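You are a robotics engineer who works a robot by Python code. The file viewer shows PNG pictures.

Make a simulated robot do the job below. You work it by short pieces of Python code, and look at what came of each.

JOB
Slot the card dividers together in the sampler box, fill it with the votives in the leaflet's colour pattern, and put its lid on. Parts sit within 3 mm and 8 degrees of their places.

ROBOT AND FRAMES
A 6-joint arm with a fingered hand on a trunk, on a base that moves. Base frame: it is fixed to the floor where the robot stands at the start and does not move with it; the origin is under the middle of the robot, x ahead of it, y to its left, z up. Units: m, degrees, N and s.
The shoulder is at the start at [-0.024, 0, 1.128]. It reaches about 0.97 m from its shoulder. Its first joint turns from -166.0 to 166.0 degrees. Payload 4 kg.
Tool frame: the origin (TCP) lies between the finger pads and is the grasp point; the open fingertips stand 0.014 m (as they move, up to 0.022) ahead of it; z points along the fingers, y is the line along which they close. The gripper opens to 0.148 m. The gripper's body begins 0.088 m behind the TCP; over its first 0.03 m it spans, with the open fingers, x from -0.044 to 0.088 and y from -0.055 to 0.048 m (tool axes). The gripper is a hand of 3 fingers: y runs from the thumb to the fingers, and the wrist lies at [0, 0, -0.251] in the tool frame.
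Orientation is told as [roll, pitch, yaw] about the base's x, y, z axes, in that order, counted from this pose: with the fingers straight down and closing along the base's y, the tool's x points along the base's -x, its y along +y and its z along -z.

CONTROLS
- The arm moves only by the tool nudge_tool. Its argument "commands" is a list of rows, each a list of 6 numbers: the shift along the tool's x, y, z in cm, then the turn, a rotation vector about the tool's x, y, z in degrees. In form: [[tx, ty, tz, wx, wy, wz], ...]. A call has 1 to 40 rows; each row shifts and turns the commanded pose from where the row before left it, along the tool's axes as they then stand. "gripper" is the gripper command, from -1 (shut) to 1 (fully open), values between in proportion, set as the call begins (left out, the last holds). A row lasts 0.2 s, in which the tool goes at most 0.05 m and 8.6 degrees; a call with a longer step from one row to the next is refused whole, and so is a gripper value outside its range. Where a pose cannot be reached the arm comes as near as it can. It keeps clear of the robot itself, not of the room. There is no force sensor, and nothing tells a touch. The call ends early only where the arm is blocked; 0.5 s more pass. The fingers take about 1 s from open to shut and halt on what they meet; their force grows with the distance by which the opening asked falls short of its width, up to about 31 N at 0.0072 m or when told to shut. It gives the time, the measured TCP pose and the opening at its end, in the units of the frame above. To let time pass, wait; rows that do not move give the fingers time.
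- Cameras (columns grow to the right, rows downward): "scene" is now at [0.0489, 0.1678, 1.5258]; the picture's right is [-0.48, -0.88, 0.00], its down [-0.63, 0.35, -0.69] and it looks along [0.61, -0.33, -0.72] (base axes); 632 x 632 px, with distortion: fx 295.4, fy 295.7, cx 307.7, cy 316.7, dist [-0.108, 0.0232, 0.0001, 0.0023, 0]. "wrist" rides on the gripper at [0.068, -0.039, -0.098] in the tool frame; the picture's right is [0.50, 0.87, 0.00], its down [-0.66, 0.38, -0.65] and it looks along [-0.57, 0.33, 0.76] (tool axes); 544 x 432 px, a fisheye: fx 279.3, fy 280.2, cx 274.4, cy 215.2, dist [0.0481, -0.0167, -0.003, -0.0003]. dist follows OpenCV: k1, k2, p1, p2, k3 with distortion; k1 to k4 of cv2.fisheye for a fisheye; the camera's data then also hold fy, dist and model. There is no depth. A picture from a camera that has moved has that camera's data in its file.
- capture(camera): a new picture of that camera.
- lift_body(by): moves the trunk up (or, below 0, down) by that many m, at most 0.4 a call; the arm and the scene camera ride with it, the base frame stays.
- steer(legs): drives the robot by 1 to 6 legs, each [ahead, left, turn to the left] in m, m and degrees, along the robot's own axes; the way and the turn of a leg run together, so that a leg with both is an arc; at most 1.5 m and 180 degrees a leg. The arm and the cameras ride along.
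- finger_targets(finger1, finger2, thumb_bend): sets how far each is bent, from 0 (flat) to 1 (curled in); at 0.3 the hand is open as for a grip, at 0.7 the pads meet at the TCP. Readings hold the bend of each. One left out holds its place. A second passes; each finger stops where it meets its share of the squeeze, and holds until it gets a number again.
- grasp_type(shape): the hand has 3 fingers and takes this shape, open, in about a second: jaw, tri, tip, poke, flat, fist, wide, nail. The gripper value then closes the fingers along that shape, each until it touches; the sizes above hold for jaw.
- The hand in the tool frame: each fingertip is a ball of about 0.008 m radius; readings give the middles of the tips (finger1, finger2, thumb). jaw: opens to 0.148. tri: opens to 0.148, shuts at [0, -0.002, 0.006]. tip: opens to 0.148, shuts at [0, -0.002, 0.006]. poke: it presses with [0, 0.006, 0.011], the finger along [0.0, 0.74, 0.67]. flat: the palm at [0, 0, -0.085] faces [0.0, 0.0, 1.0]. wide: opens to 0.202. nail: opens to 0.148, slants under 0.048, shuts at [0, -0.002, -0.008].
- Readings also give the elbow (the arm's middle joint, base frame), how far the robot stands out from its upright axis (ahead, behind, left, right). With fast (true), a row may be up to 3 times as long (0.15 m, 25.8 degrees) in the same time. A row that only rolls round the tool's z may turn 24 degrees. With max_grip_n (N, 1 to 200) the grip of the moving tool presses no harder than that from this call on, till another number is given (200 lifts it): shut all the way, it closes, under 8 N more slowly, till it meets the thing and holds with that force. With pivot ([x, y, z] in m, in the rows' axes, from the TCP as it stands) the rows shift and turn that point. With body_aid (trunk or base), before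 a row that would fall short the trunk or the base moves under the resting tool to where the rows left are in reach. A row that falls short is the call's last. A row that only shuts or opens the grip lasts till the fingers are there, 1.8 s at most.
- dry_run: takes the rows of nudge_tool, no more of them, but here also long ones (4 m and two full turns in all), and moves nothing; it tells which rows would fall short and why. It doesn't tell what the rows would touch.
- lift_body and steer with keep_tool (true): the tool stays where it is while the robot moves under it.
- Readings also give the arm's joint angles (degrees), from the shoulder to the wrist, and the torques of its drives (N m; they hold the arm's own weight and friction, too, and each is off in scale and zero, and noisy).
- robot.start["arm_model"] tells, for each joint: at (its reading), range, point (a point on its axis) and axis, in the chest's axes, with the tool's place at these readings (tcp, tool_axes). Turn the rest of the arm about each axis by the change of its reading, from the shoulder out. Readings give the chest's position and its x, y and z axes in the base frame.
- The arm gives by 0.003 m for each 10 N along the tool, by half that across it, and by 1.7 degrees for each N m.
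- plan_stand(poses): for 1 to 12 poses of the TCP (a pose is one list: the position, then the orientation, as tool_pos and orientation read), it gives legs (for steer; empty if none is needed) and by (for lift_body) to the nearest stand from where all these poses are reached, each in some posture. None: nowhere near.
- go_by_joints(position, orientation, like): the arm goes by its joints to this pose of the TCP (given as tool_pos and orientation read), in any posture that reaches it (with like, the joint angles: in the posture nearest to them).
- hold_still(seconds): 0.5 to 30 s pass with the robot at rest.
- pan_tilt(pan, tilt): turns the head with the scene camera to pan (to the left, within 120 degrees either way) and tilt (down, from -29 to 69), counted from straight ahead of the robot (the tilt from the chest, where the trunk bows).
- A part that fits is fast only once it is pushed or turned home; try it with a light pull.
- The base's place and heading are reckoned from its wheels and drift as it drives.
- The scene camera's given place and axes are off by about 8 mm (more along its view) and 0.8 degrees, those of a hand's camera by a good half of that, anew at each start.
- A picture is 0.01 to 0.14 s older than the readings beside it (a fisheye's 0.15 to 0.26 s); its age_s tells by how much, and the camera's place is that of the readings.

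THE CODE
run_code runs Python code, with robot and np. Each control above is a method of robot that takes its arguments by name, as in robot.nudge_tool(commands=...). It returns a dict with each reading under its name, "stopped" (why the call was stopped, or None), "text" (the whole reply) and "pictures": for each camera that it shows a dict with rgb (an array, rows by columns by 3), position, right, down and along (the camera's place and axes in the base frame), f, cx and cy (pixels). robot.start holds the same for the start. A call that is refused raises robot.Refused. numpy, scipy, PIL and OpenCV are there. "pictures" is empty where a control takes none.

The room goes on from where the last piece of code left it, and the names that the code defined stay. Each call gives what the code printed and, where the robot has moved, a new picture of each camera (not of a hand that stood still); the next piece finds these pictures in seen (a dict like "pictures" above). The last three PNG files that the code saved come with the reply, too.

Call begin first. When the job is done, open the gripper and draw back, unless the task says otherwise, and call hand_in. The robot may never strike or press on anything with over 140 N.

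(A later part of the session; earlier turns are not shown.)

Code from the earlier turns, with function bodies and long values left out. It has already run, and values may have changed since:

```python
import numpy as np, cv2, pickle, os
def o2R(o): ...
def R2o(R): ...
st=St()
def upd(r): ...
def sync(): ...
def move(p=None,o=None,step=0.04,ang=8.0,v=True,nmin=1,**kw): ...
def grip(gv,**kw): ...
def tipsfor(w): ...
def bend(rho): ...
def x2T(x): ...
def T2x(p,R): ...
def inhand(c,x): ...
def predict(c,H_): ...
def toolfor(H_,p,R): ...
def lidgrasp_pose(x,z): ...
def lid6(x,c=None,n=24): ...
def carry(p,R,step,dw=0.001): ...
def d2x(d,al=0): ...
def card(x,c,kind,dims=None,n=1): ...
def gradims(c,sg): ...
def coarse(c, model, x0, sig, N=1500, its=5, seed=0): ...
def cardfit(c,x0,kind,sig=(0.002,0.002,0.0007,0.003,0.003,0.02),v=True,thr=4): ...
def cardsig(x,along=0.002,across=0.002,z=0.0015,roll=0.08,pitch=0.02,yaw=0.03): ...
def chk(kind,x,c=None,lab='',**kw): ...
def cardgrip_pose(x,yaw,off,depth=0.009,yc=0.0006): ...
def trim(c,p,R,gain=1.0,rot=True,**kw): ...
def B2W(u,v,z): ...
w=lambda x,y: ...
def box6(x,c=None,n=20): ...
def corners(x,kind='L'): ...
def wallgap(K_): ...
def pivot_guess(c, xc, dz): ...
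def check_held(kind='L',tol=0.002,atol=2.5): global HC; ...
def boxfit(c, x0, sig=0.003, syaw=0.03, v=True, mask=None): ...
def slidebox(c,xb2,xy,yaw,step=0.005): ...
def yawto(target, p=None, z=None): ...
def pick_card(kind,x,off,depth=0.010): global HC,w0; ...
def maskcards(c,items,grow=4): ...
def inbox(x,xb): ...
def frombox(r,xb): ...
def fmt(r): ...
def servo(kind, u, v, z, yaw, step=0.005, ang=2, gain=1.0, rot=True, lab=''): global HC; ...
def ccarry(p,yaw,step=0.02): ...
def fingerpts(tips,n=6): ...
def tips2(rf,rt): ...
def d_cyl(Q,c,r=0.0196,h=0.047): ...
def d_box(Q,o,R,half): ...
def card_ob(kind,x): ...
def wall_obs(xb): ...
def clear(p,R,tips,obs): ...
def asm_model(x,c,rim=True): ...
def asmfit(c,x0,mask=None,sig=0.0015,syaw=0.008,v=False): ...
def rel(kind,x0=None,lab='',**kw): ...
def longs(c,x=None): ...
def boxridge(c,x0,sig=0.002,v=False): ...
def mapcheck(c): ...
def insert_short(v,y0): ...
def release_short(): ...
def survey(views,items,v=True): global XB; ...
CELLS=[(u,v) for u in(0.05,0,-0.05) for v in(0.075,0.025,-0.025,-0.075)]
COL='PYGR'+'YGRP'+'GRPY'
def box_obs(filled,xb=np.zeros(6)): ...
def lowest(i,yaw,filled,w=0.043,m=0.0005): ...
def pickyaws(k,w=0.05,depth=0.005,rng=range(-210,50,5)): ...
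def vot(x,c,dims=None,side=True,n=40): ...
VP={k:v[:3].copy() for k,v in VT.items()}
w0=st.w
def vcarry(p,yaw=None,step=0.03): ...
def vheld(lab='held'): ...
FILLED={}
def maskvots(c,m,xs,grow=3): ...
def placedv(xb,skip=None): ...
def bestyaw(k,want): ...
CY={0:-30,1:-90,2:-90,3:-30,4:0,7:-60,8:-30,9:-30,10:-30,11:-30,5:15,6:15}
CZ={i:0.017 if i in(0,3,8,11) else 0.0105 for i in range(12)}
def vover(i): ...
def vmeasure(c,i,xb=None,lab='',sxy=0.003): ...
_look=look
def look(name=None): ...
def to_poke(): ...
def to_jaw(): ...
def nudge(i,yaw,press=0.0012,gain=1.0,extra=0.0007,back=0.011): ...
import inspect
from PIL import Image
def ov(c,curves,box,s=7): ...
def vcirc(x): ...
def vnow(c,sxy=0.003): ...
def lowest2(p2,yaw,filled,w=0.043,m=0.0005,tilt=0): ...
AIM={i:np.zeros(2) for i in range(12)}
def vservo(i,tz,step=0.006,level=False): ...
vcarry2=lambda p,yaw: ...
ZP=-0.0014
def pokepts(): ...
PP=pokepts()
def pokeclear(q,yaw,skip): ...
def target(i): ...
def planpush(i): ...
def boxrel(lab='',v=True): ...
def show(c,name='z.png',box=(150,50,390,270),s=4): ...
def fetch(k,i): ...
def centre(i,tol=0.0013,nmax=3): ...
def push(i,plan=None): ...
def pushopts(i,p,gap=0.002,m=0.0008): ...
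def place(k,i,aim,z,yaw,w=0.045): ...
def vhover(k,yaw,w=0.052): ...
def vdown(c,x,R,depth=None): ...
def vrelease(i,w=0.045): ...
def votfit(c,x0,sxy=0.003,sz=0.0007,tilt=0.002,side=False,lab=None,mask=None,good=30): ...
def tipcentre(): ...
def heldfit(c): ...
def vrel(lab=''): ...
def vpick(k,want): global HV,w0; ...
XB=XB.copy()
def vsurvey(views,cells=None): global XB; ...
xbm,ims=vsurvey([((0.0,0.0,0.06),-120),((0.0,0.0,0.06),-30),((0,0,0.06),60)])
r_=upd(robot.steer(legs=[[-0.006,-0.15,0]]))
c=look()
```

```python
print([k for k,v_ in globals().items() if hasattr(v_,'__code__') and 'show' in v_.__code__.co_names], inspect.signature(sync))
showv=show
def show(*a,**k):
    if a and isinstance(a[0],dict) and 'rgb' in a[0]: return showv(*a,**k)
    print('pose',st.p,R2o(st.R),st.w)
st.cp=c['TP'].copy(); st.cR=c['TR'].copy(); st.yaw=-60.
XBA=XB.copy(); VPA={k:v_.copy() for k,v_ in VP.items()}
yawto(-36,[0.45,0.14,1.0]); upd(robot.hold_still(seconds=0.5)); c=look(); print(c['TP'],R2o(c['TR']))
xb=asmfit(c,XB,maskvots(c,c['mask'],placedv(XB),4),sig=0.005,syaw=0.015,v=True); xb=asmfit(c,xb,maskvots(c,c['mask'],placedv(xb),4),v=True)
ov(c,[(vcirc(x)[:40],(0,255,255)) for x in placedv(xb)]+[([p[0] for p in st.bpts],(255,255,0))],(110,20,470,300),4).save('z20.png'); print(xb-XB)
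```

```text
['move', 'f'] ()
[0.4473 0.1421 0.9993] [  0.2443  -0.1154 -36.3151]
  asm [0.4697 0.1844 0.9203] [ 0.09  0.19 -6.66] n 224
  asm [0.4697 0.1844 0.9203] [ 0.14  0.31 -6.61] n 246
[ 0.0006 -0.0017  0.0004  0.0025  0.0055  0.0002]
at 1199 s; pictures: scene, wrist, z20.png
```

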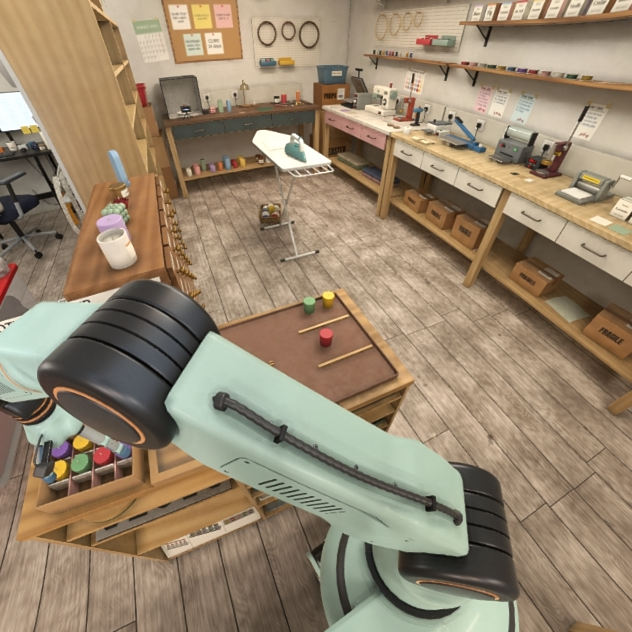

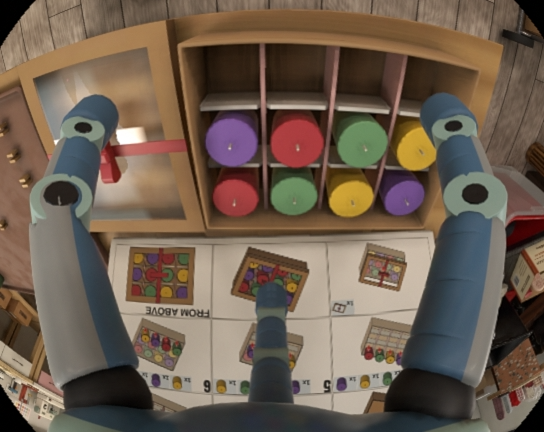

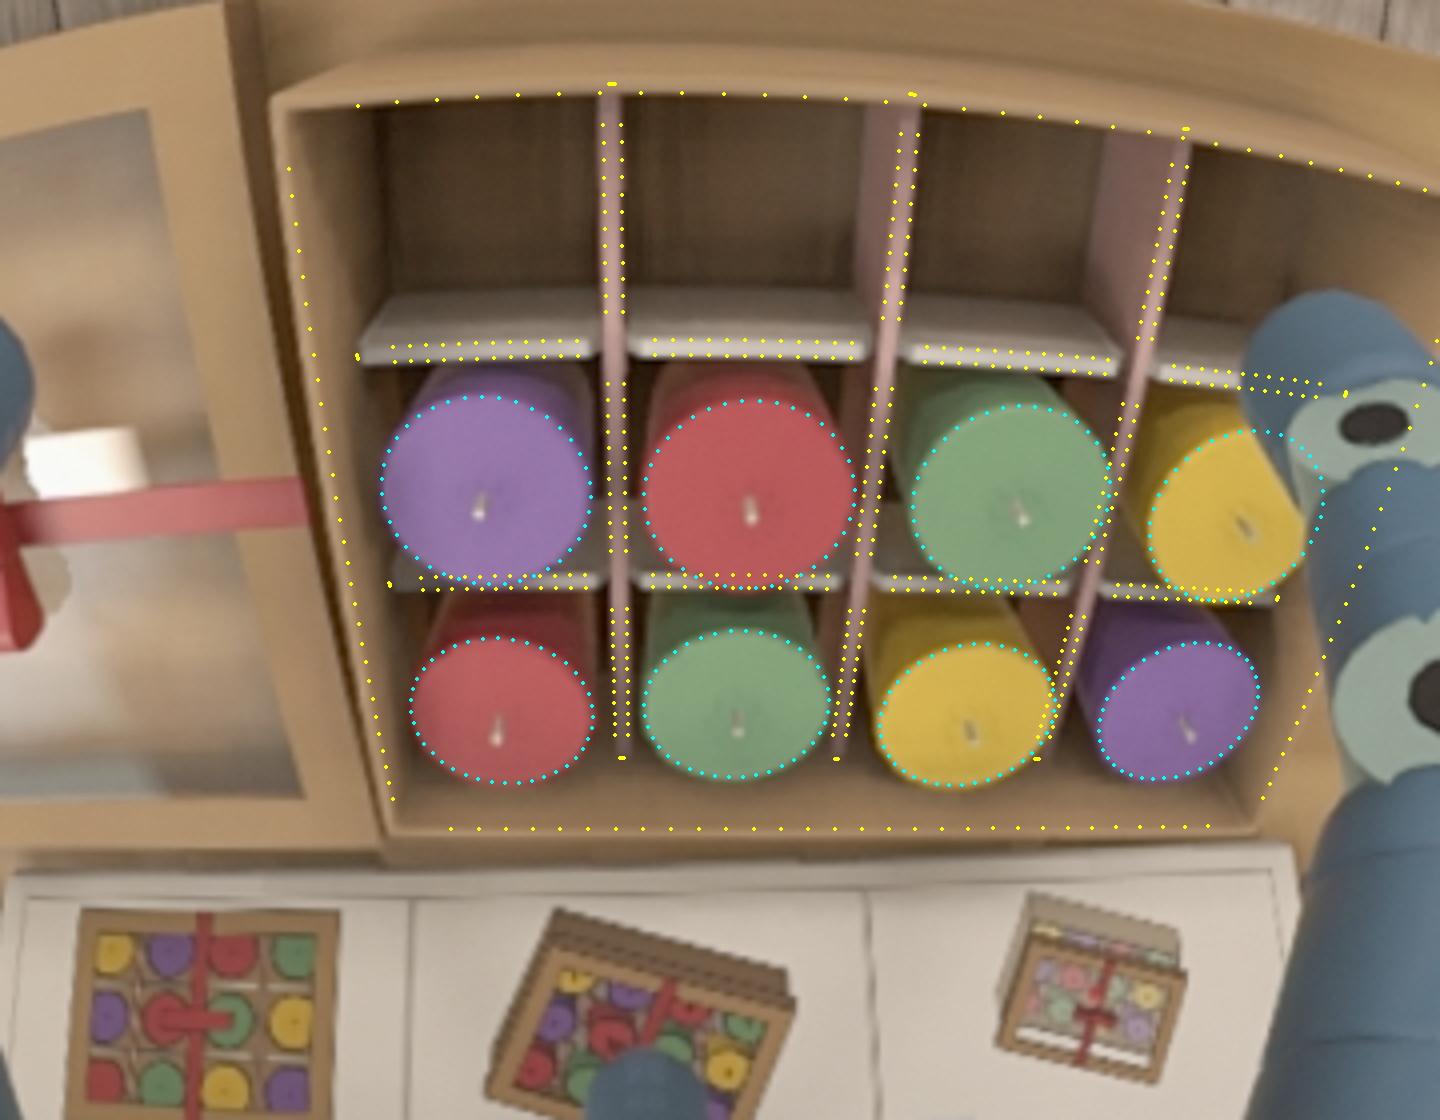

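```python
XB=XB.copy(); XB[:2]=xb[:2]; XB[5]=xb[5]
for k in VP: VP[k]=VP[k]+np.r_[0.0005,-0.0017,0]
AIM[11]=np.array([0.003,0.003]); CZ[11]=0.0135; CY[11]=-45
print(clear(np.r_[np.array(CELLS[11])+AIM[11],0.0135],o2R([0,0,-45]),tipsfor(0.043),box_obs(list(FILLED))), bestyaw('Y3',-52))
fetch('Y3',11)
```

```text
(0.0011, 'wall3') (-30, 0.0142)
pick Y3 yaw -30 clear 0.0142
hover votive [ 0.6715 -0.5675  0.9104] [-0. -0.] in tool mm [-0.2 -0.8 26.8] n 37
down votive [ 0.671  -0.5669  0.9104] [ 0. -0.] in tool mm [ 0.8  0.9 -0.1] n 34
trim votive [ 0.6715 -0.5673  0.9104] [ 0. -0.] in tool mm [ 0.4 -0.1  2.5] n 37
lift: in hand [-0.6  0.6  2.3] tips [0.1 1.2] n 35
at 1218 s; pictures: scene, wrist
```

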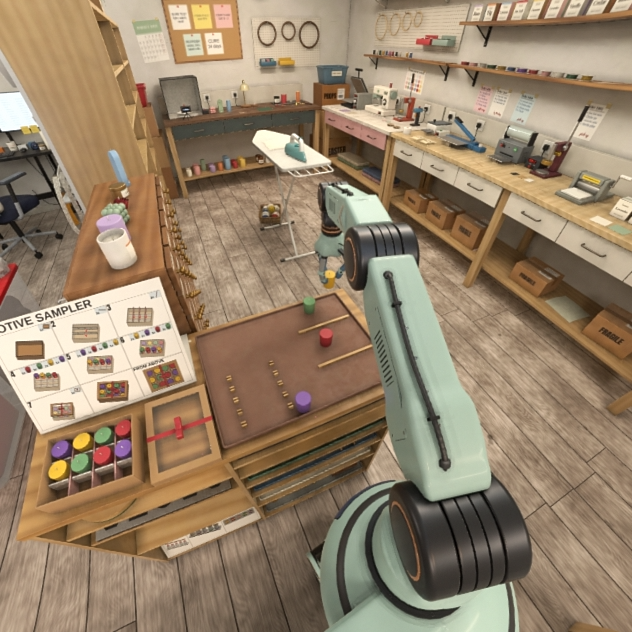

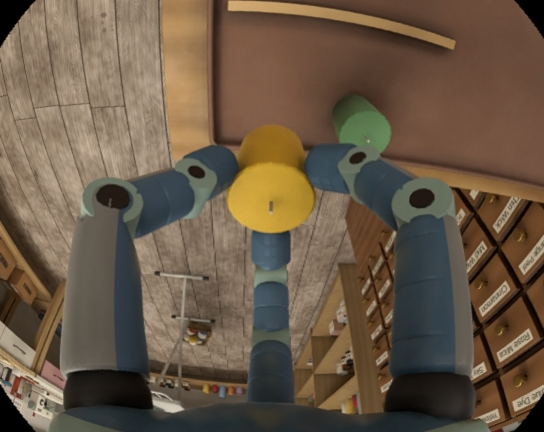

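```python
c=vover(11); c=vrelease(11); print('box',((st.xb-XB)[:3]*1e3).round(1)); show(c,'z21.png')
```

```text
over u -50.2 v -72.5 z 52.6 tilt 0.3 -0.8 tcp z 54.8 | n 33 179 hand [-0.7  1.2  2.1] tips [0.6 0.3] | box d [-0.4  0.5  0.5] -0.05 tq -23.99
 u -46.9 v -72.6 z 30.2 tilt -0.2 -1.0 tcp z 32.3 | n 33 176 hand [-0.5  1.1  2. ] tips [0.6 0.3] | box d [-0.5  1.2  0.5] -0.13 tq -24.39
 u -47.9 v -71.5 z 17.2 tilt -0.3 -0.5 tcp z 18.7 | n 25 158 hand [-0.1  0.8  1.6] tips [0.6 0.3] | box d [-0.3  0.7  0.4] -0.11 tq -24.67
 u -47.5 v -71.5 z 11.4 tilt -0.3 -0.4 tcp z 13.1 | n 24 157 hand [-0.4  1.   1.7] tips [-0.2  1.9] | box d [-0.2  0.5  0.6] -0.11 tq -24.74
ready: off mm [-0.4  0.4]
 cell 11 Y off mm [6.1 5.8] |8.5| z -11.8 n 34
box [-1.4 -0.2  0.5]
at 1236 s; pictures: scene, wrist, z21.png
```

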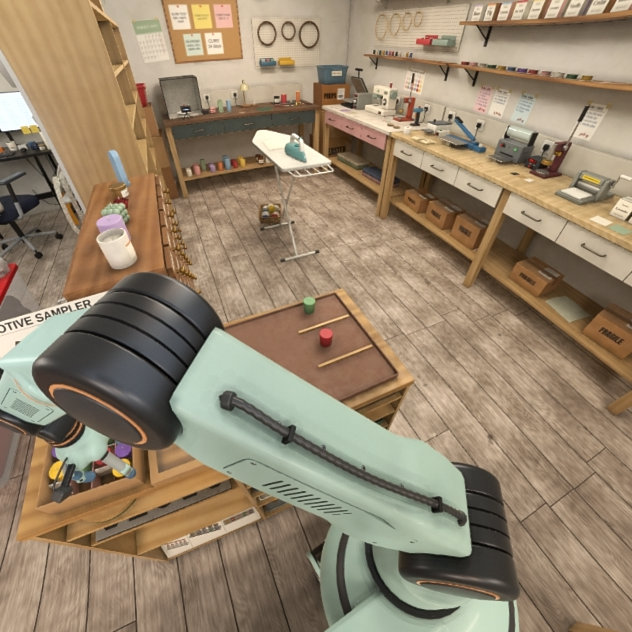

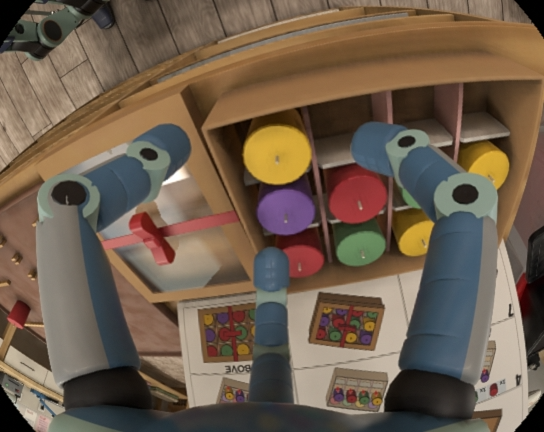

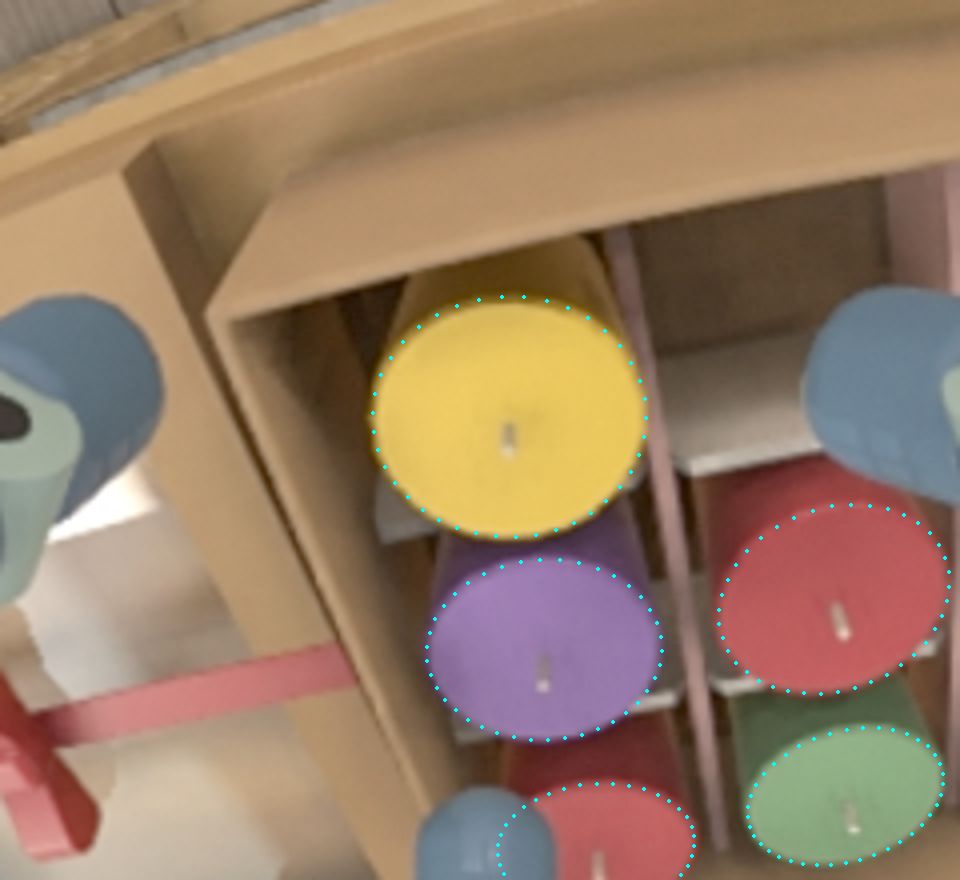

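```python
c=centre(11,tol=0.0016,nmax=2); show(c,'z22.png')
for j in (7,6): vmeasure(c,j)
```

```text
push cell 11 dir 225 yaw -155 clear 5.8 len 8.2 expected rest 0.2
  down [-0.3 -0.8] z -0.7 tq -0.2 | end short by 0.5 z -1.4 tq +0.1
  after cell 11 Y off mm [1.3 0.3] |1.3| z -11.9 n 34
  moved 7.3 box [-0.8 -0.3  0.3]
 cell 7 P off mm [-0.3  0.7] |0.8| z -11.8 n 38
 cell 6 R off mm [ 0.1 -0.6] |0.6| z -11.5 n 30
at 1255 s; pictures: scene, wrist, z22.png
```

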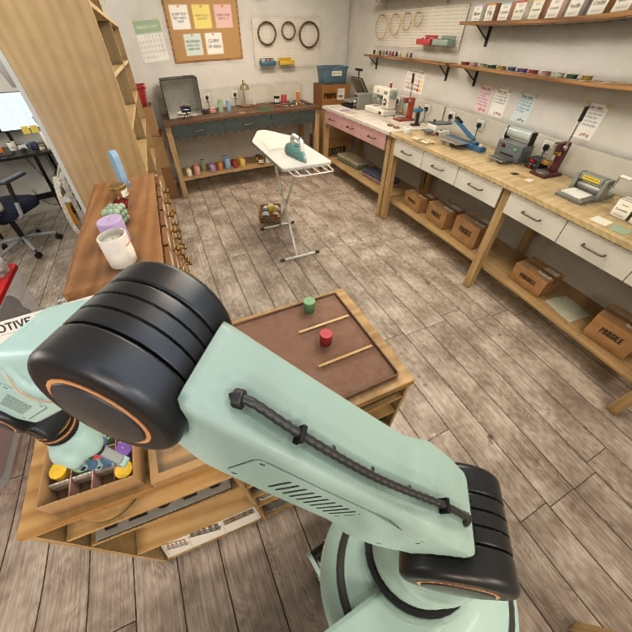

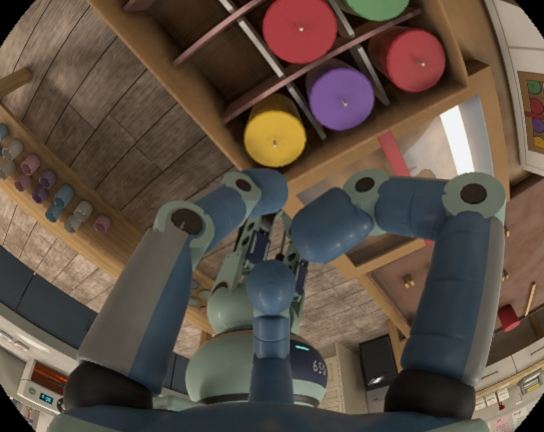

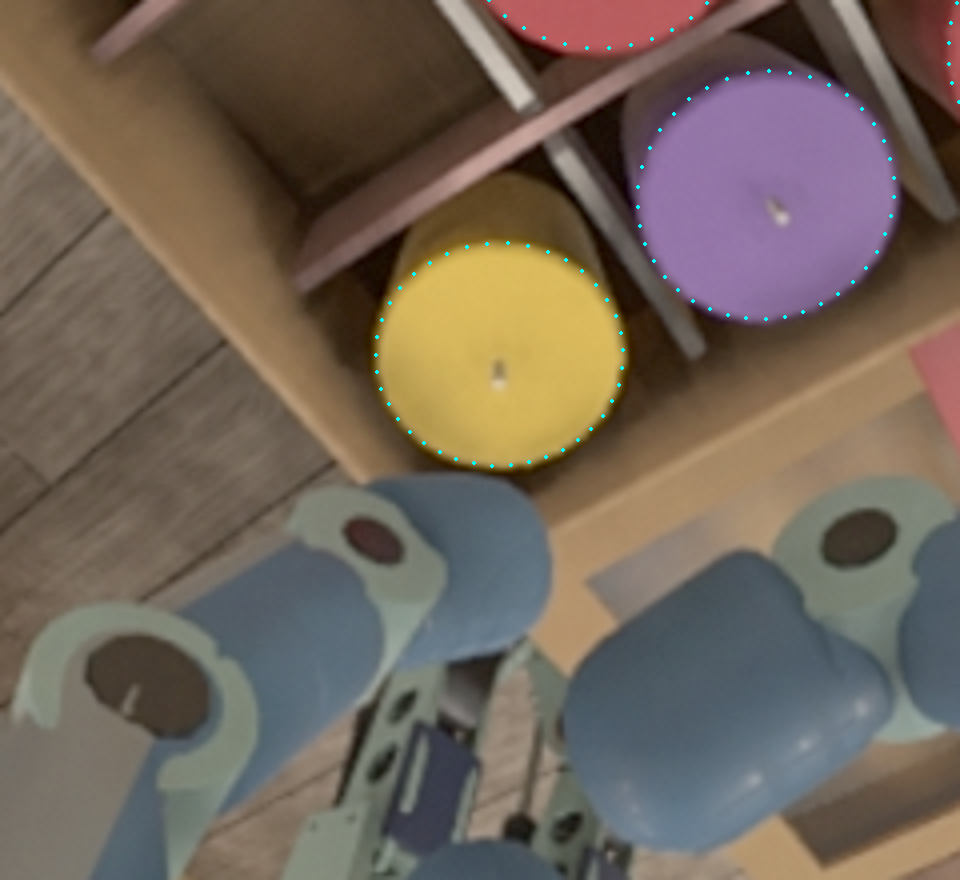

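```python
print([(a,z,clear(np.r_[CELLS[10][0]+a,CELLS[10][1],z],o2R([0,0,-30]),tipsfor(0.044),box_obs(list(FILLED)))) for a in (0.002,0.003) for z in (0.005,0.006,0.007)])
c=place('P1',10,(0.0025,0),0.0065,-30); show(c,'z23.png')
```

```text
[(0.002, 0.005, (0.0001, 'wall1')), (0.002, 0.006, (0.0007, 'wall1')), (0.002, 0.007, (0.0012, 'wall1')), (0.003, 0.005, (0.001, 'wall1')), (0.003, 0.006, (0.0015, 'wall1')), (0.003, 0.007, (0.0021, 'wall1'))]
finger clearance (0.0015, 'wall1')
pick P1 yaw -40 clear 0.154
hover votive [ 0.3783 -0.3138  0.9101] [-0.  0.] in tool mm [ 0.2  0.6 26.3] n 37
down votive [ 0.3793 -0.3135  0.9103] [-0. -0.] in tool mm [0.6 1.  1.2] n 35
lift: in hand [-1.1 -0.2  1.3] tips [ 0.2 -0.7] n 34
over u -51.7 v -22.7 z 52.9 tilt 0.3 0.2 tcp z 53.9 | n 23 117 hand [0.8 0.2 1.2] tips [ 0.8 -0.1] | box d [-1.2 -0.   1. ] -0.35 tq -25.11
 u -47.0 v -24.3 z 33.0 tilt 0.2 0.2 tcp z 34.0 | n 21 121 hand [0.9 0.2 1.2] tips [ 0.9 -0.1] | box d [-1.4 -0.7  0.1] -0.32 tq -26.03
 u -46.1 v -26.0 z 9.0 tilt 0.3 0.1 tcp z 10.1 | n 17 122 hand [ 0.5 -0.4  1.2] tips [ 0.5 -0.7] | box d [-2.3 -0.1  0.7] -0.33 tq -26.15
 u -47.6 v -24.4 z 6.0 tilt 0.4 0.1 tcp z 7.1 | n 12 121 hand [ 0.4 -0.4  1.2] tips [ 0.4 -0.7] | box d [-1.1 -0.1  0.2] -0.4 tq -26.28
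 u -47.9 v -25.3 z 4.7 tilt 0.3 0.2 tcp z 5.8 | n 15 120 hand [ 0.4 -0.4  1.2] tips [ 0.4 -0.7] | box d [-1.6 -0.5  0. ] -0.34 tq -25.82
ready: off mm [-0.5 -0.2]
 cell 10 P off mm [-2.3 -2.1] |3.1| z -12.0 n 29
box [-1.8  0.4  1.3]
at 1289 s; pictures: scene, wrist, z23.png
```

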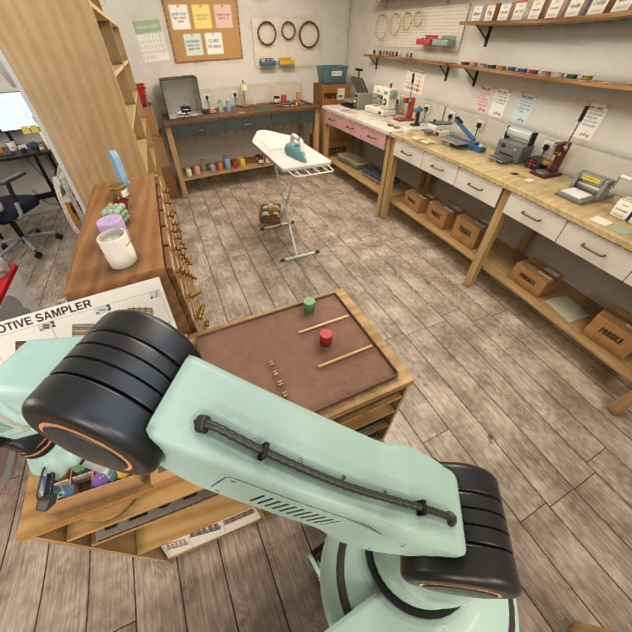

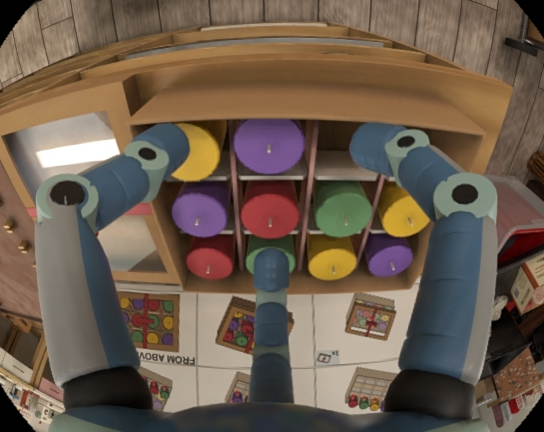

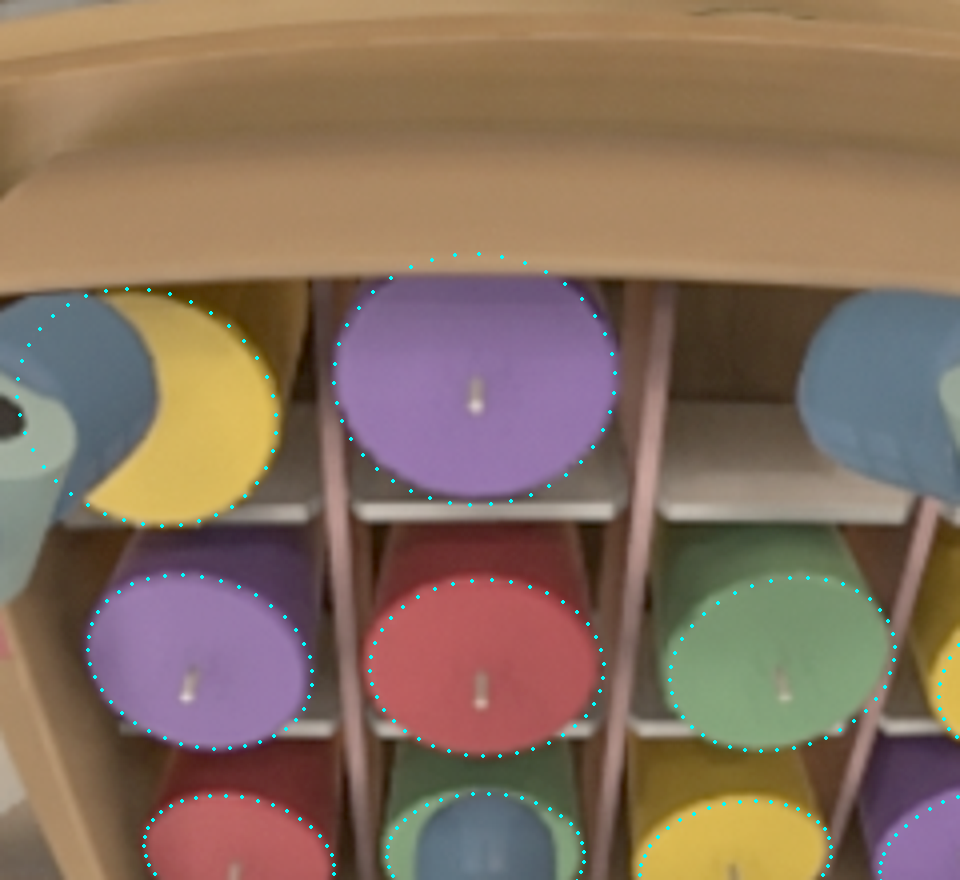

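```python
XB=XB.copy(); XB[:2]+=[-0.0009,0.0]; XB[5]+=np.radians(-0.2); grip(1.0)
xbm,ims=vsurvey([((-0.045,-0.025,0.06),-120),((-0.045,-0.02,0.06),-180)],cells=[10,11,6,7,5]); print(xbm-XB)
Image.fromarray(np.hstack(ims[:2])).save('z24.png'); print(planpush(10))
```

```text
view -120 box d [-0.3  0.6  0.2] 0.39 n 208
view -180 box d [-0.7 -0.4  0.5] -0.05 n 253
cell 10 P off [-3.7 -1. ] |3.9| z -11.6 spread [0.8 0.4] 2
cell 11 Y off [0.6 1. ] |1.2| z -11.6 spread [1.3 0.1] 2
cell 6 R off [ 0.3 -0.6] |0.6| z -11.6 spread [1.2 0.4] 2
cell 7 P off [-0.9  0.7] |1.2| z -11.6 spread [1.6 0.4] 2
cell 5 G off [-0.8 -0.3] |0.9| z -11.4 spread [0.7 0. ] 2
[-0.0005  0.0001  0.0004 -0.0012 -0.0005  0.0029]
Traceback (most recent call last):
  File "code153", line 3, in <module>
    Image.fromarray(np.hstack(ims[:2])).save('z24.png'); print(planpush(10))
                                                               ~~~~~~~~^^^^
  File "code132", line 51, in planpush
    return (b2 or best)[1:]
           ~~~~~~~~~~~~^^^^
TypeError: 'NoneType' object is not subscriptable
at 1297 s; pictures: scene, wrist, z24.png
```

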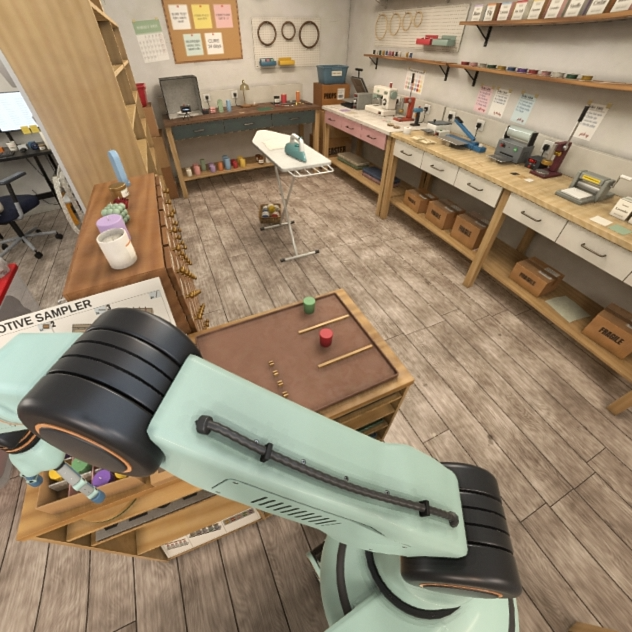

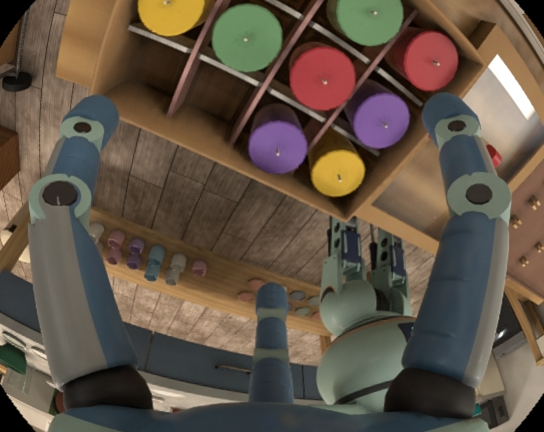

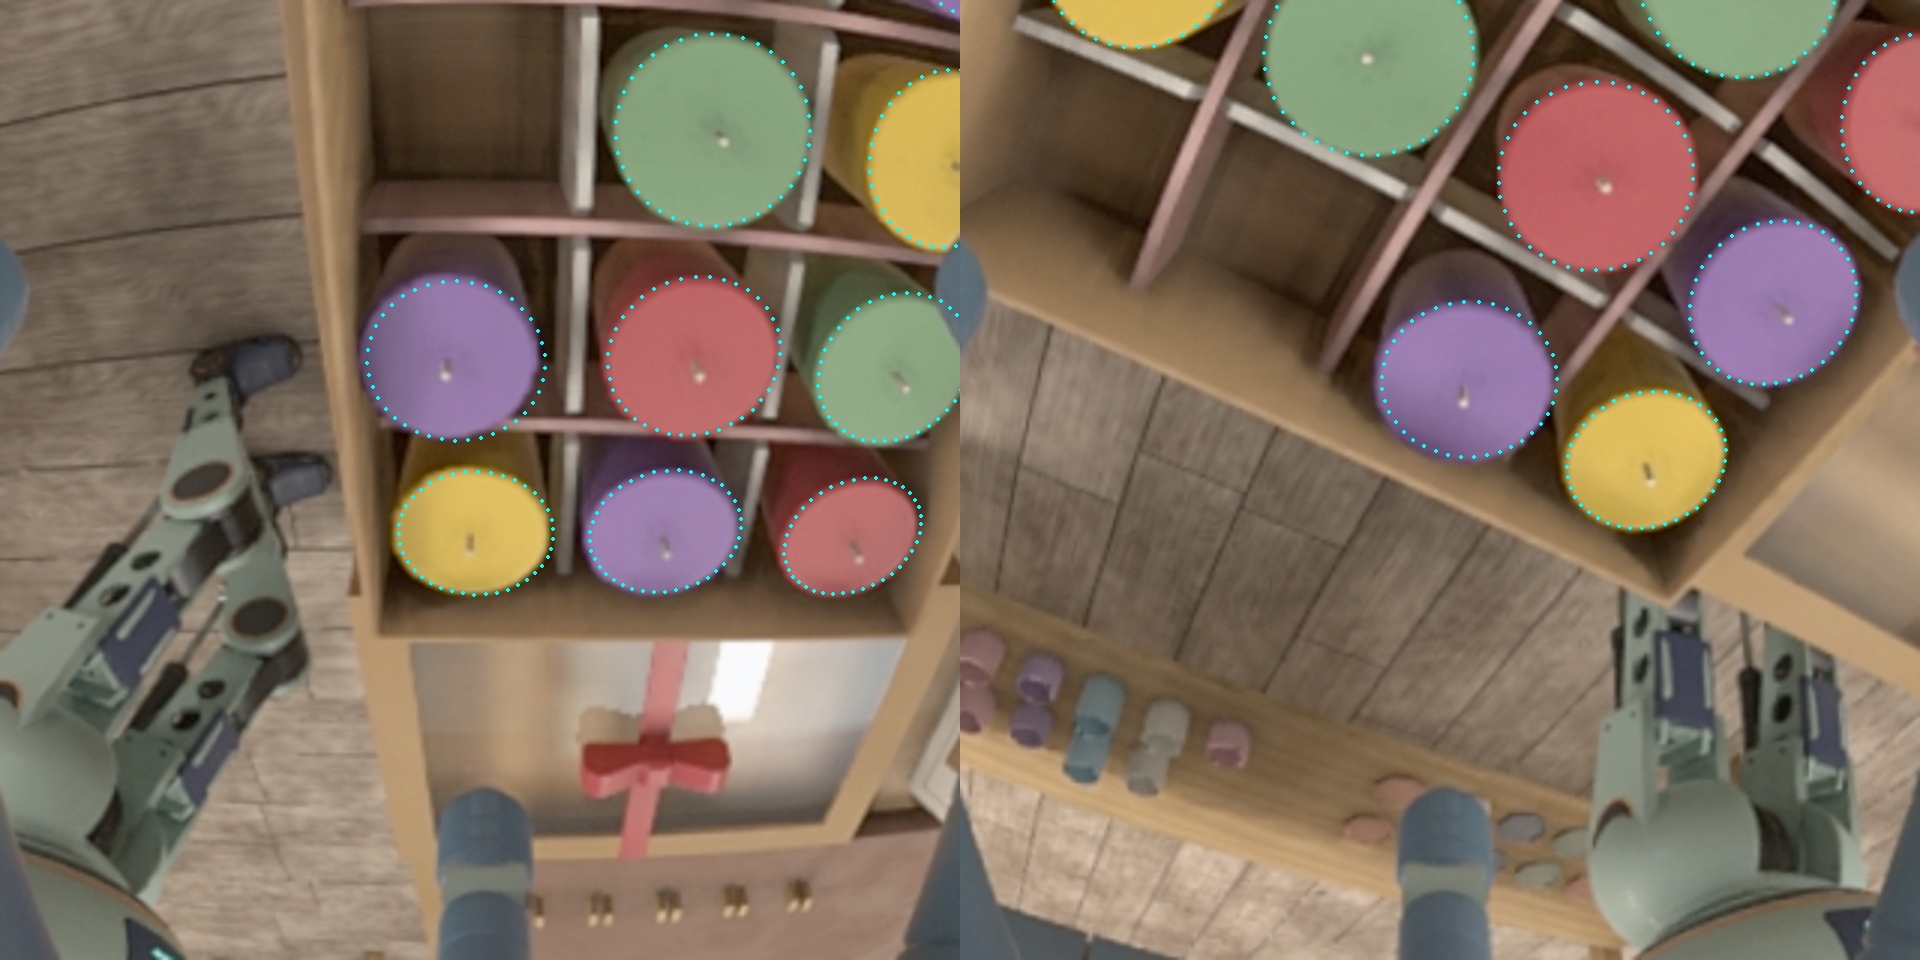

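```python
def pclear(q,yaw,z,skip):
    Q=np.r_[q,z]+PP[:,:3]@o2R([0,0,yaw]).T
    dw=min((d_box(Q,*o[1:])-PP[:,3]).min() for o in st.obs0.values())
    dv={j:(d_cyl(Q,np.r_[r[:2],-0.0117])-PP[:,3]).min() for j,r in FILLED.items()}
    return dw,min(v_ for j,v_ in dv.items() if j!=skip),dv[skip]
def contactR(p,n,yaw,z):
    Rr=o2R([0,0,yaw])
    for rc in np.arange(0.032,0.018,-0.0001):
        Q=np.r_[p-rc*n,z]+PP[:,:3]@Rr.T
        if (d_cyl(Q,np.r_[p,-0.0117])-PP[:,3]).min()<0: return rc
print('model R for the proven push',contactR(np.zeros(2),np.array([np.cos(np.radians(305)),np.sin(np.radians(305))]),-75,ZP))
p=FILLED[10][:2]
for z in (-0.0014,0.0,0.001):
  for th in (64,68,72):
    n=np.array([np.cos(np.radians(th)),np.sin(np.radians(th))]); L=[]
    for yaw in (70,80,90,100,110):
        rc=contactR(p,n,yaw,z); L.append((yaw,round(rc*1e3,1),(np.array(pclear(p-(rc+0.0005)*n,yaw,z,10))*1e3).round(1)[:2].tolist()))
    print(z,th,L)
```

```text
model R for the proven push 0.026499999999999843
-0.0014 64 [(70, np.float64(26.7), [-0.2, 1.3]), (80, np.float64(26.8), [-0.2, 1.3]), (90, np.float64(26.8), [-0.2, 1.3]), (100, np.float64(26.9), [-0.2, 1.4]), (110, np.float64(27.0), [-0.3, 1.4])]
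-0.0014 68 [(70, np.float64(26.6), [1.6, -0.0]), (80, np.float64(26.7), [1.6, -0.0]), (90, np.float64(26.8), [1.6, -0.0]), (100, np.float64(26.9), [1.5, -0.0]), (110, np.float64(27.0), [1.5, 0.0])]
-0.0014 72 [(70, np.float64(26.6), [3.4, -1.2]), (80, np.float64(26.7), [3.4, -1.2]), (90, np.float64(26.8), [3.4, -1.2]), (100, np.float64(26.9), [3.3, -1.2]), (110, np.float64(26.9), [3.3, -1.1])]
0.0 64 [(70, np.float64(25.5), [0.4, 2.5]), (80, np.float64(25.6), [0.3, 2.5]), (90, np.float64(25.7), [0.3, 2.6]), (100, np.float64(25.8), [0.3, 2.6]), (110, np.float64(25.8), [0.2, 2.6])]
0.0 68 [(70, np.float64(25.5), [2.0, 1.3]), (80, np.float64(25.6), [2.0, 1.3]), (90, np.float64(25.7), [2.0, 1.3]), (100, np.float64(25.7), [2.0, 1.4]), (110, np.float64(25.8), [1.9, 1.4])]
0.0 72 [(70, np.float64(25.4), [3.8, 0.4]), (80, np.float64(25.5), [3.8, 0.4]), (90, np.float64(25.6), [3.7, 0.4]), (100, np.float64(25.7), [3.7, 0.4]), (110, np.float64(25.8), [3.6, 0.4])]
0.001 64 [(70, np.float64(24.7), [0.7, 3.5]), (80, np.float64(24.4), [0.9, 3.6]), (90, np.float64(24.4), [0.9, 3.7]), (100, np.float64(24.5), [0.8, 3.7]), (110, np.float64(24.6), [0.8, 3.7])]
0.001 68 [(70, np.float64(25.0), [2.2, 2.2]), (80, np.float64(24.3), [2.5, 2.6]), (90, np.float64(24.4), [2.5, 2.6]), (100, np.float64(24.5), [2.4, 2.6]), (110, np.float64(24.6), [2.4, 2.6])]
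0.001 72 [(70, np.float64(25.3), [3.8, 1.1]), (80, np.float64(24.5), [4.1, 1.6]), (90, np.float64(24.4), [4.1, 1.7]), (100, np.float64(24.5), [4.1, 1.7]), (110, np.float64(24.5), [4.0, 1.7])]
at 1297 s; pictures: none, as the robot has not moved
```

```python
def push2(i,th,yaw,L,z=ZP,gap=0.002):
    n=np.array([np.cos(np.radians(th)),np.sin(np.radians(th))]); p=FILLED[i][:2].copy(); rc=contactR(p,n,yaw,z)
    q0=p-(rc+gap)*n; q1=p+(L-rc)*n; cl=np.minimum(pclear(q0,yaw,z,i),pclear(q1,yaw,z,i))[:2]
    print('push cell',i,'dir',th,'yaw',yaw,'R %.1f len %.1f clear'%(rc*1e3,L*1e3),(cl*1e3).round(1)); assert cl.min()>0.0003
    if st.r['shape']!='poke': to_poke()
    yw=np.degrees(XB[5])+yaw; R=o2R([0,0,yw])
    yawto(yw,B2W(*q0,0.9199+0.055)); move(B2W(*q0,0.9199+0.019),R,v=False,step=0.012); upd(robot.hold_still(seconds=0.5)); c,t=boxrel(v=False)
    def to(q,z,step,rot=False):
        o,Rb=x2T(st.xb); trim(st.c,o+Rb@np.r_[q,z],R,rot=rot,step=step); return boxrel(v=False)
    c,t=to(q0,0.009,0.005); t0=st.r['joint torques'][1]
    for _ in range(2):
        if np.linalg.norm(t[:2]-q0)>0.0008: c,t=to(q0,0.008,0.005)
    c,t=to(q0,z,0.003); s0='  down %s z %.1f tq %+.1f'%(((t[:2]-q0)*1e3).round(1),t[2]*1e3,st.r['joint torques'][1]-t0)
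    if st.r['joint torques'][1]-t0>3: move(st.cp+[0,0,0.03],None,v=False,step=0.01); raise RuntimeError('touched on the way down')
    if L+gap>0.003: c,t=to(q1-0.002*n,z,0.0012)
    for _ in range(5):
        rem=(q1-t[:2])@n+0.8*(t[2]-z)
        if rem<0.0006: break
        o,Rb=x2T(st.xb); move(st.cp+Rb@np.r_[n*min(rem-0.0003,0.0012),0],None,v=False,step=0.0008); upd(robot.hold_still(seconds=0.5)); c,t=boxrel(v=False)
    rem=(q1-t[:2])@n+0.8*(t[2]-z); print(s0,'| end short by %.1f side %.1f z %.1f tq %+.1f'%(rem*1e3,np.cross(np.r_[n,0],np.r_[t[:2]-q1,0])[2]*1e3,t[2]*1e3,st.r['joint torques'][1]-t0))
    move(st.cp+x2T(XB)[1]@np.r_[-n*0.0015,0.005],None,v=False,step=0.003); move(st.cp+[0,0,0.02],None,v=False,step=0.01)
    move(B2W(*CELLS[i],0.9199+0.055),None,v=False,step=0.015); upd(robot.hold_still(seconds=0.5))
    FILLED[i]=np.r_[p+L*n,FILLED[i][2:]]; c=look(); FILLED[i]=vmeasure(c,i,lab='  after'); print('  moved',((FILLED[i][:2]-p)*1e3).round(1),'box',((st.xb-XB)[:3]*1e3).round(1)); return c
XB[:2]+=[-0.0005,0]; XB[5]+=0.002
c=push2(10,67,85,0.0048,z=0.0,gap=0.0007); FILLED[11]=vmeasure(c,11); show(c,'z25.png')
```

```text
push cell 10 dir 67 yaw 85 R 25.6 len 4.8 clear [1.5 1.6]
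  down [-0.1 -0.1] z -0.2 tq -0.5 | end short by -0.2 side -0.4 z 0.2 tq -0.4
  after cell 10 P off mm [-1.1  2.8] |3.1| z -11.9 n 34
  moved [2.6 3.9] box [0.1 0.6 0.7]
 cell 11 Y off mm [1.2 0.4] |1.2| z -11.9 n 40
at 1322 s; pictures: scene, wrist, z25.png
```

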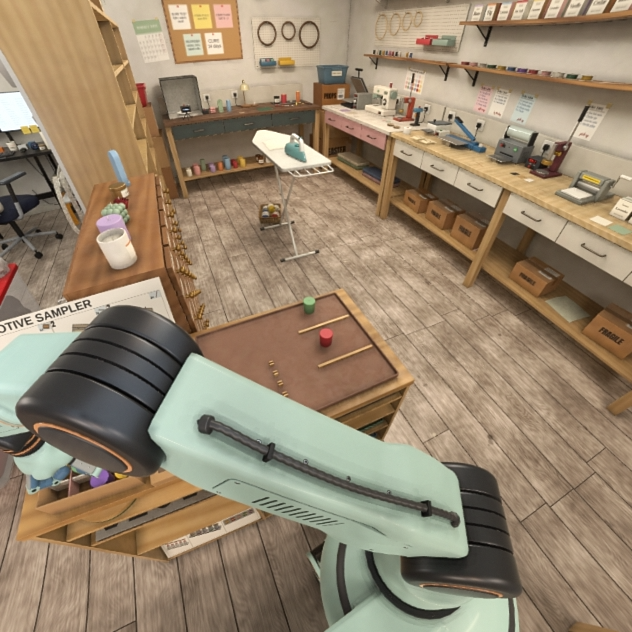

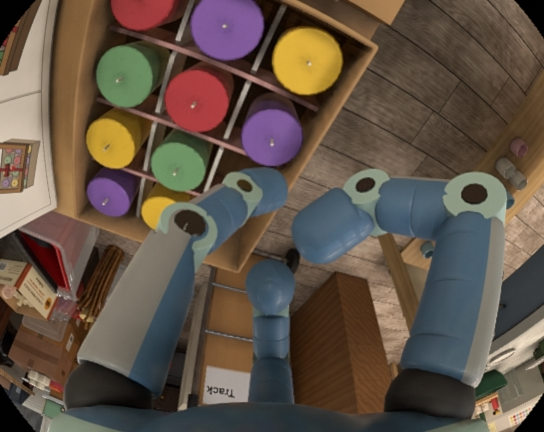

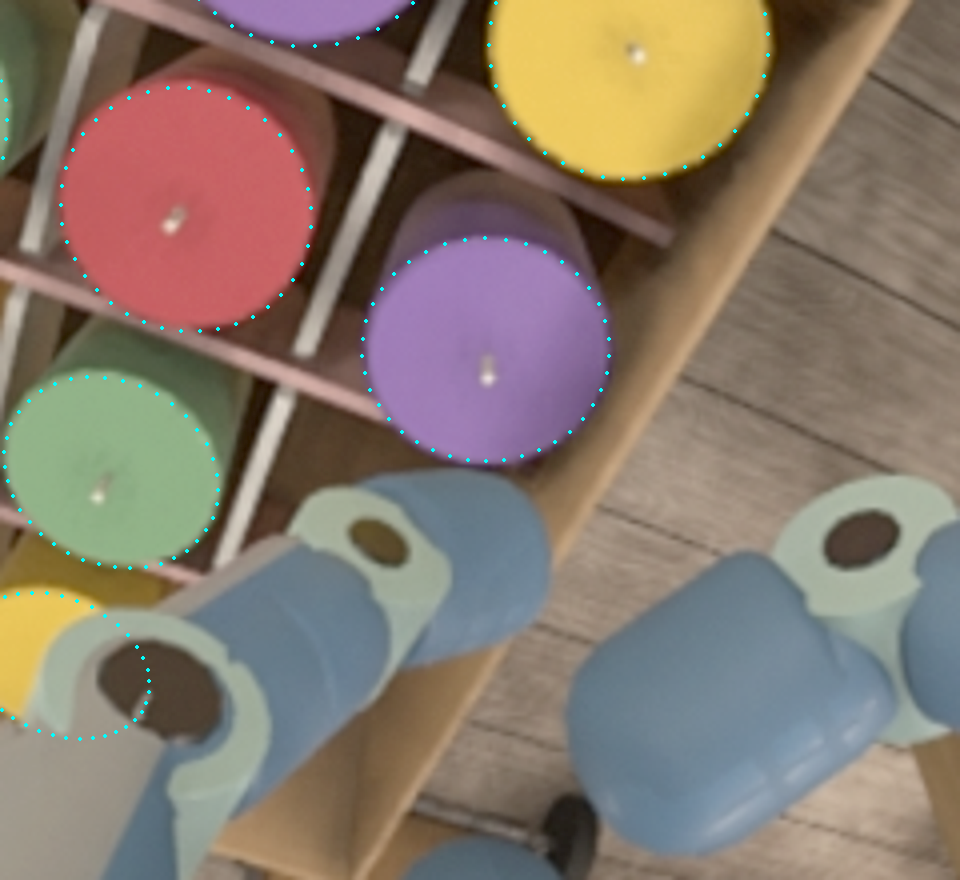

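```python
c=push2(10,294,90,0.0029,z=0.0,gap=0.0012); show(c,'z26.png')
```

```text
push cell 10 dir 294 yaw 90 R 25.7 len 2.9 clear [ 3.5 26.7]
  down [ 0.6 -1.8] z 0.5 tq -0.0 | end short by -0.3 side -0.4 z 0.2 tq +0.4
  after cell 10 P off mm [-1.1 -0.7] |1.3| z -11.9 n 40
  moved [-0.  -3.6] box [-0.3  1.2  0.5]
at 1334 s; pictures: scene, wrist, z26.png
```

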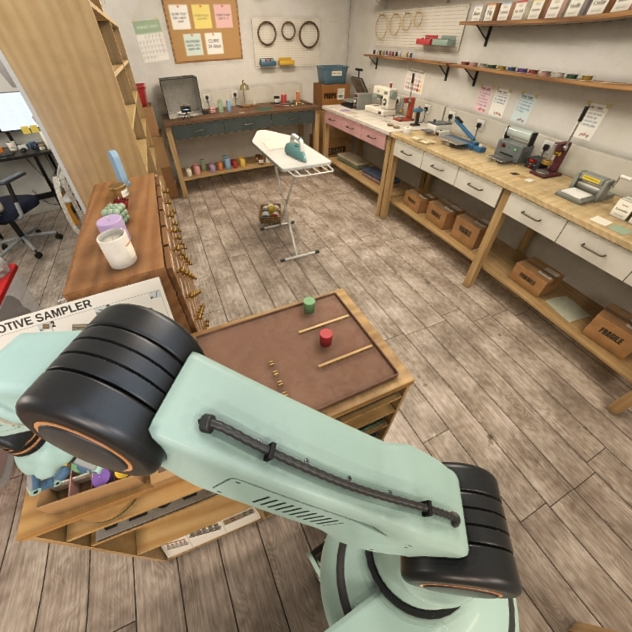

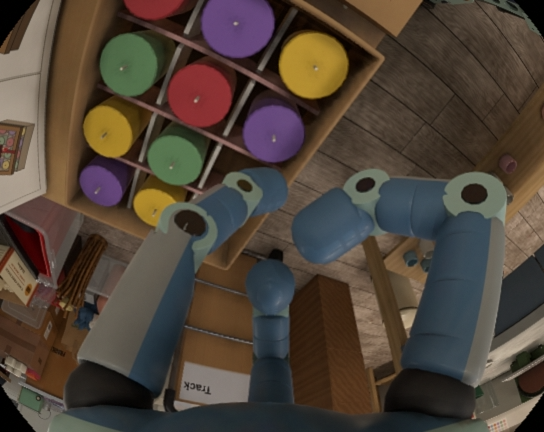

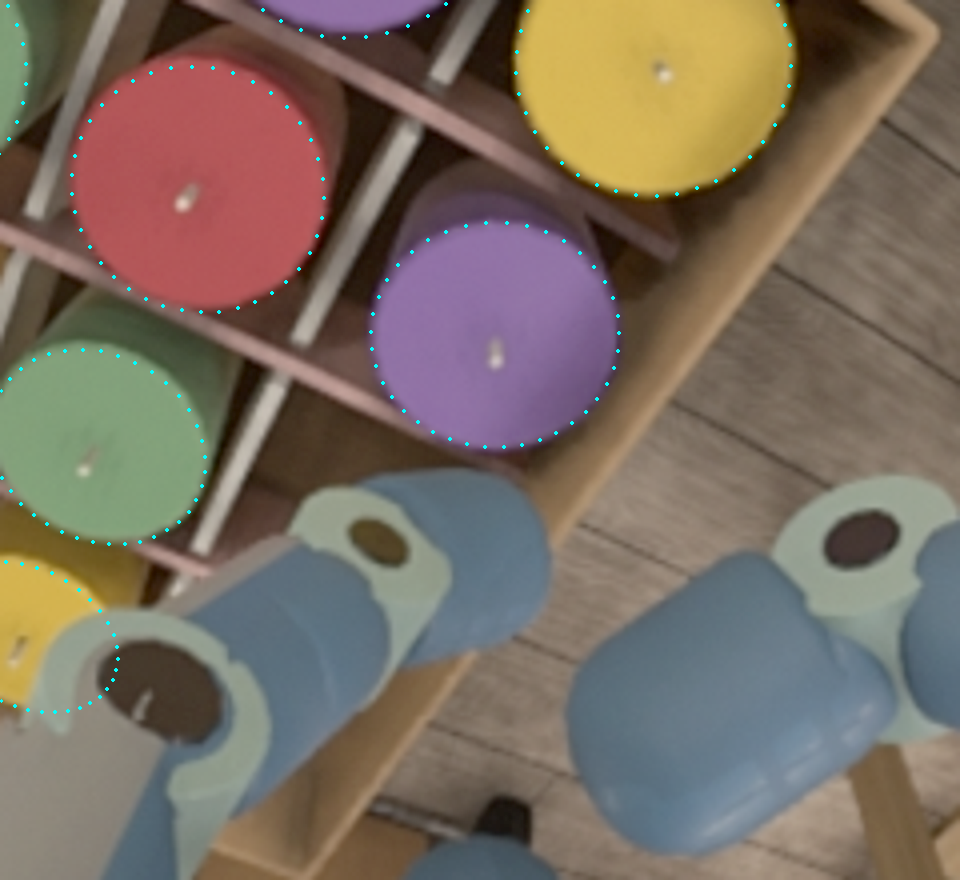

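```python
print([(y,z,clear(np.r_[-0.05+0.0038,0.075-0.0038,z],o2R([0,0,y]),tipsfor(0.044),box_obs(list(FILLED)))) for y in (-135,-15,105) for z in (0.012,0.013)])
CY[8]=-135
fetch('G3',8)
vcarry([0.46,-0.33,1.02],-100); vcarry([0.45,-0.2,1.02]); print(st.w,st.r['robot x, y, heading'])
```

```text
[(-135, 0.012, (0.0002, 'wall1')), (-135, 0.013, (0.0009, 'wall1')), (-15, 0.012, (0.0002, 'wall1')), (-15, 0.013, (0.0009, 'wall1')), (105, 0.012, (0.0002, 'wall1')), (105, 0.013, (0.0009, 'wall1'))]
pick G3 yaw -130 clear 0.0829
hover votive [ 0.6788 -0.4985  0.9101] [0. 0.] in tool mm [ 1.1  2.5 26.4] n 35
down votive [ 0.6791 -0.4977  0.9103] [-0.  0.] in tool mm [ 1.2 -0.4  0.9] n 33
lift: in hand [ 0.5 -0.8  0.8] tips [ 0.4 -1.9] n 28
0.0358 [0.0234, -0.3172, 0.0]
at 1360 s; pictures: scene, wrist
```

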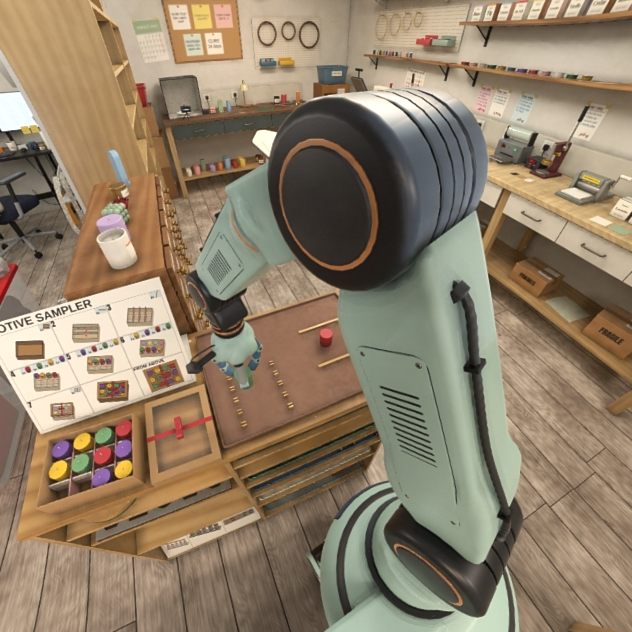

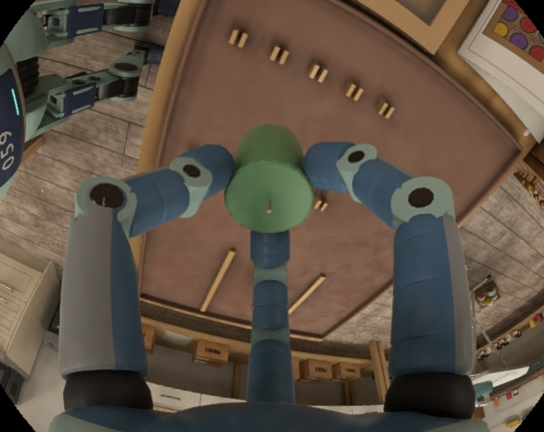

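```python
vcarry([0.45,-0.36,1.0])
r_=upd(robot.steer(legs=[[0.006,0.165,0]])); print(r_['stopped'],r_['robot x, y, heading'],r_['tool_pos'],r_['orientation'],st.w)
upd(robot.hold_still(seconds=0.5)); c=look(); st.cp=c['TP'].copy(); st.cR=c['TR'].copy(); st.yaw=float(R2o(c['TR'])[2]); assert abs(st.w-w0)<0.003
vcarry([0.47,0.0,1.0],-126); vcarry([0.45,0.19,1.0]); upd(robot.hold_still(seconds=0.5)); c=look(); x=heldfit(c); print(inhand(c,x)[0],st.nv)
xb=asmfit(c,XB,maskvots(c,c['mask'],[x]+placedv(XB),4),sig=0.005,syaw=0.015,v=True); xb=asmfit(c,xb,maskvots(c,c['mask'],[x]+placedv(xb),4),v=True)
ov(c,[(vcirc(x)[:40],(0,255,255)) for x in placedv(xb)+[x]]+[([p[0] for p in st.bpts],(255,255,0))],(110,20,470,300),4).save('z27.png'); print(xb-XB)
```

```text
None [0.0311, -0.1478, -0.3] [0.4519, -0.193, 0.9998] [-0.2, 0.1, -100.2] 0.0363
[-0.0001 -0.0001  0.0007] 30
  asm [0.4683 0.1837 0.9203] [ 0.02 -0.05 -6.89] n 173
  asm [0.4683 0.1837 0.9203] [ 0.03 -0.09 -6.89] n 171
[-0.     -0.0007  0.0004  0.0005 -0.0016 -0.0035]
at 1368 s; pictures: scene, wrist, z27.png
```

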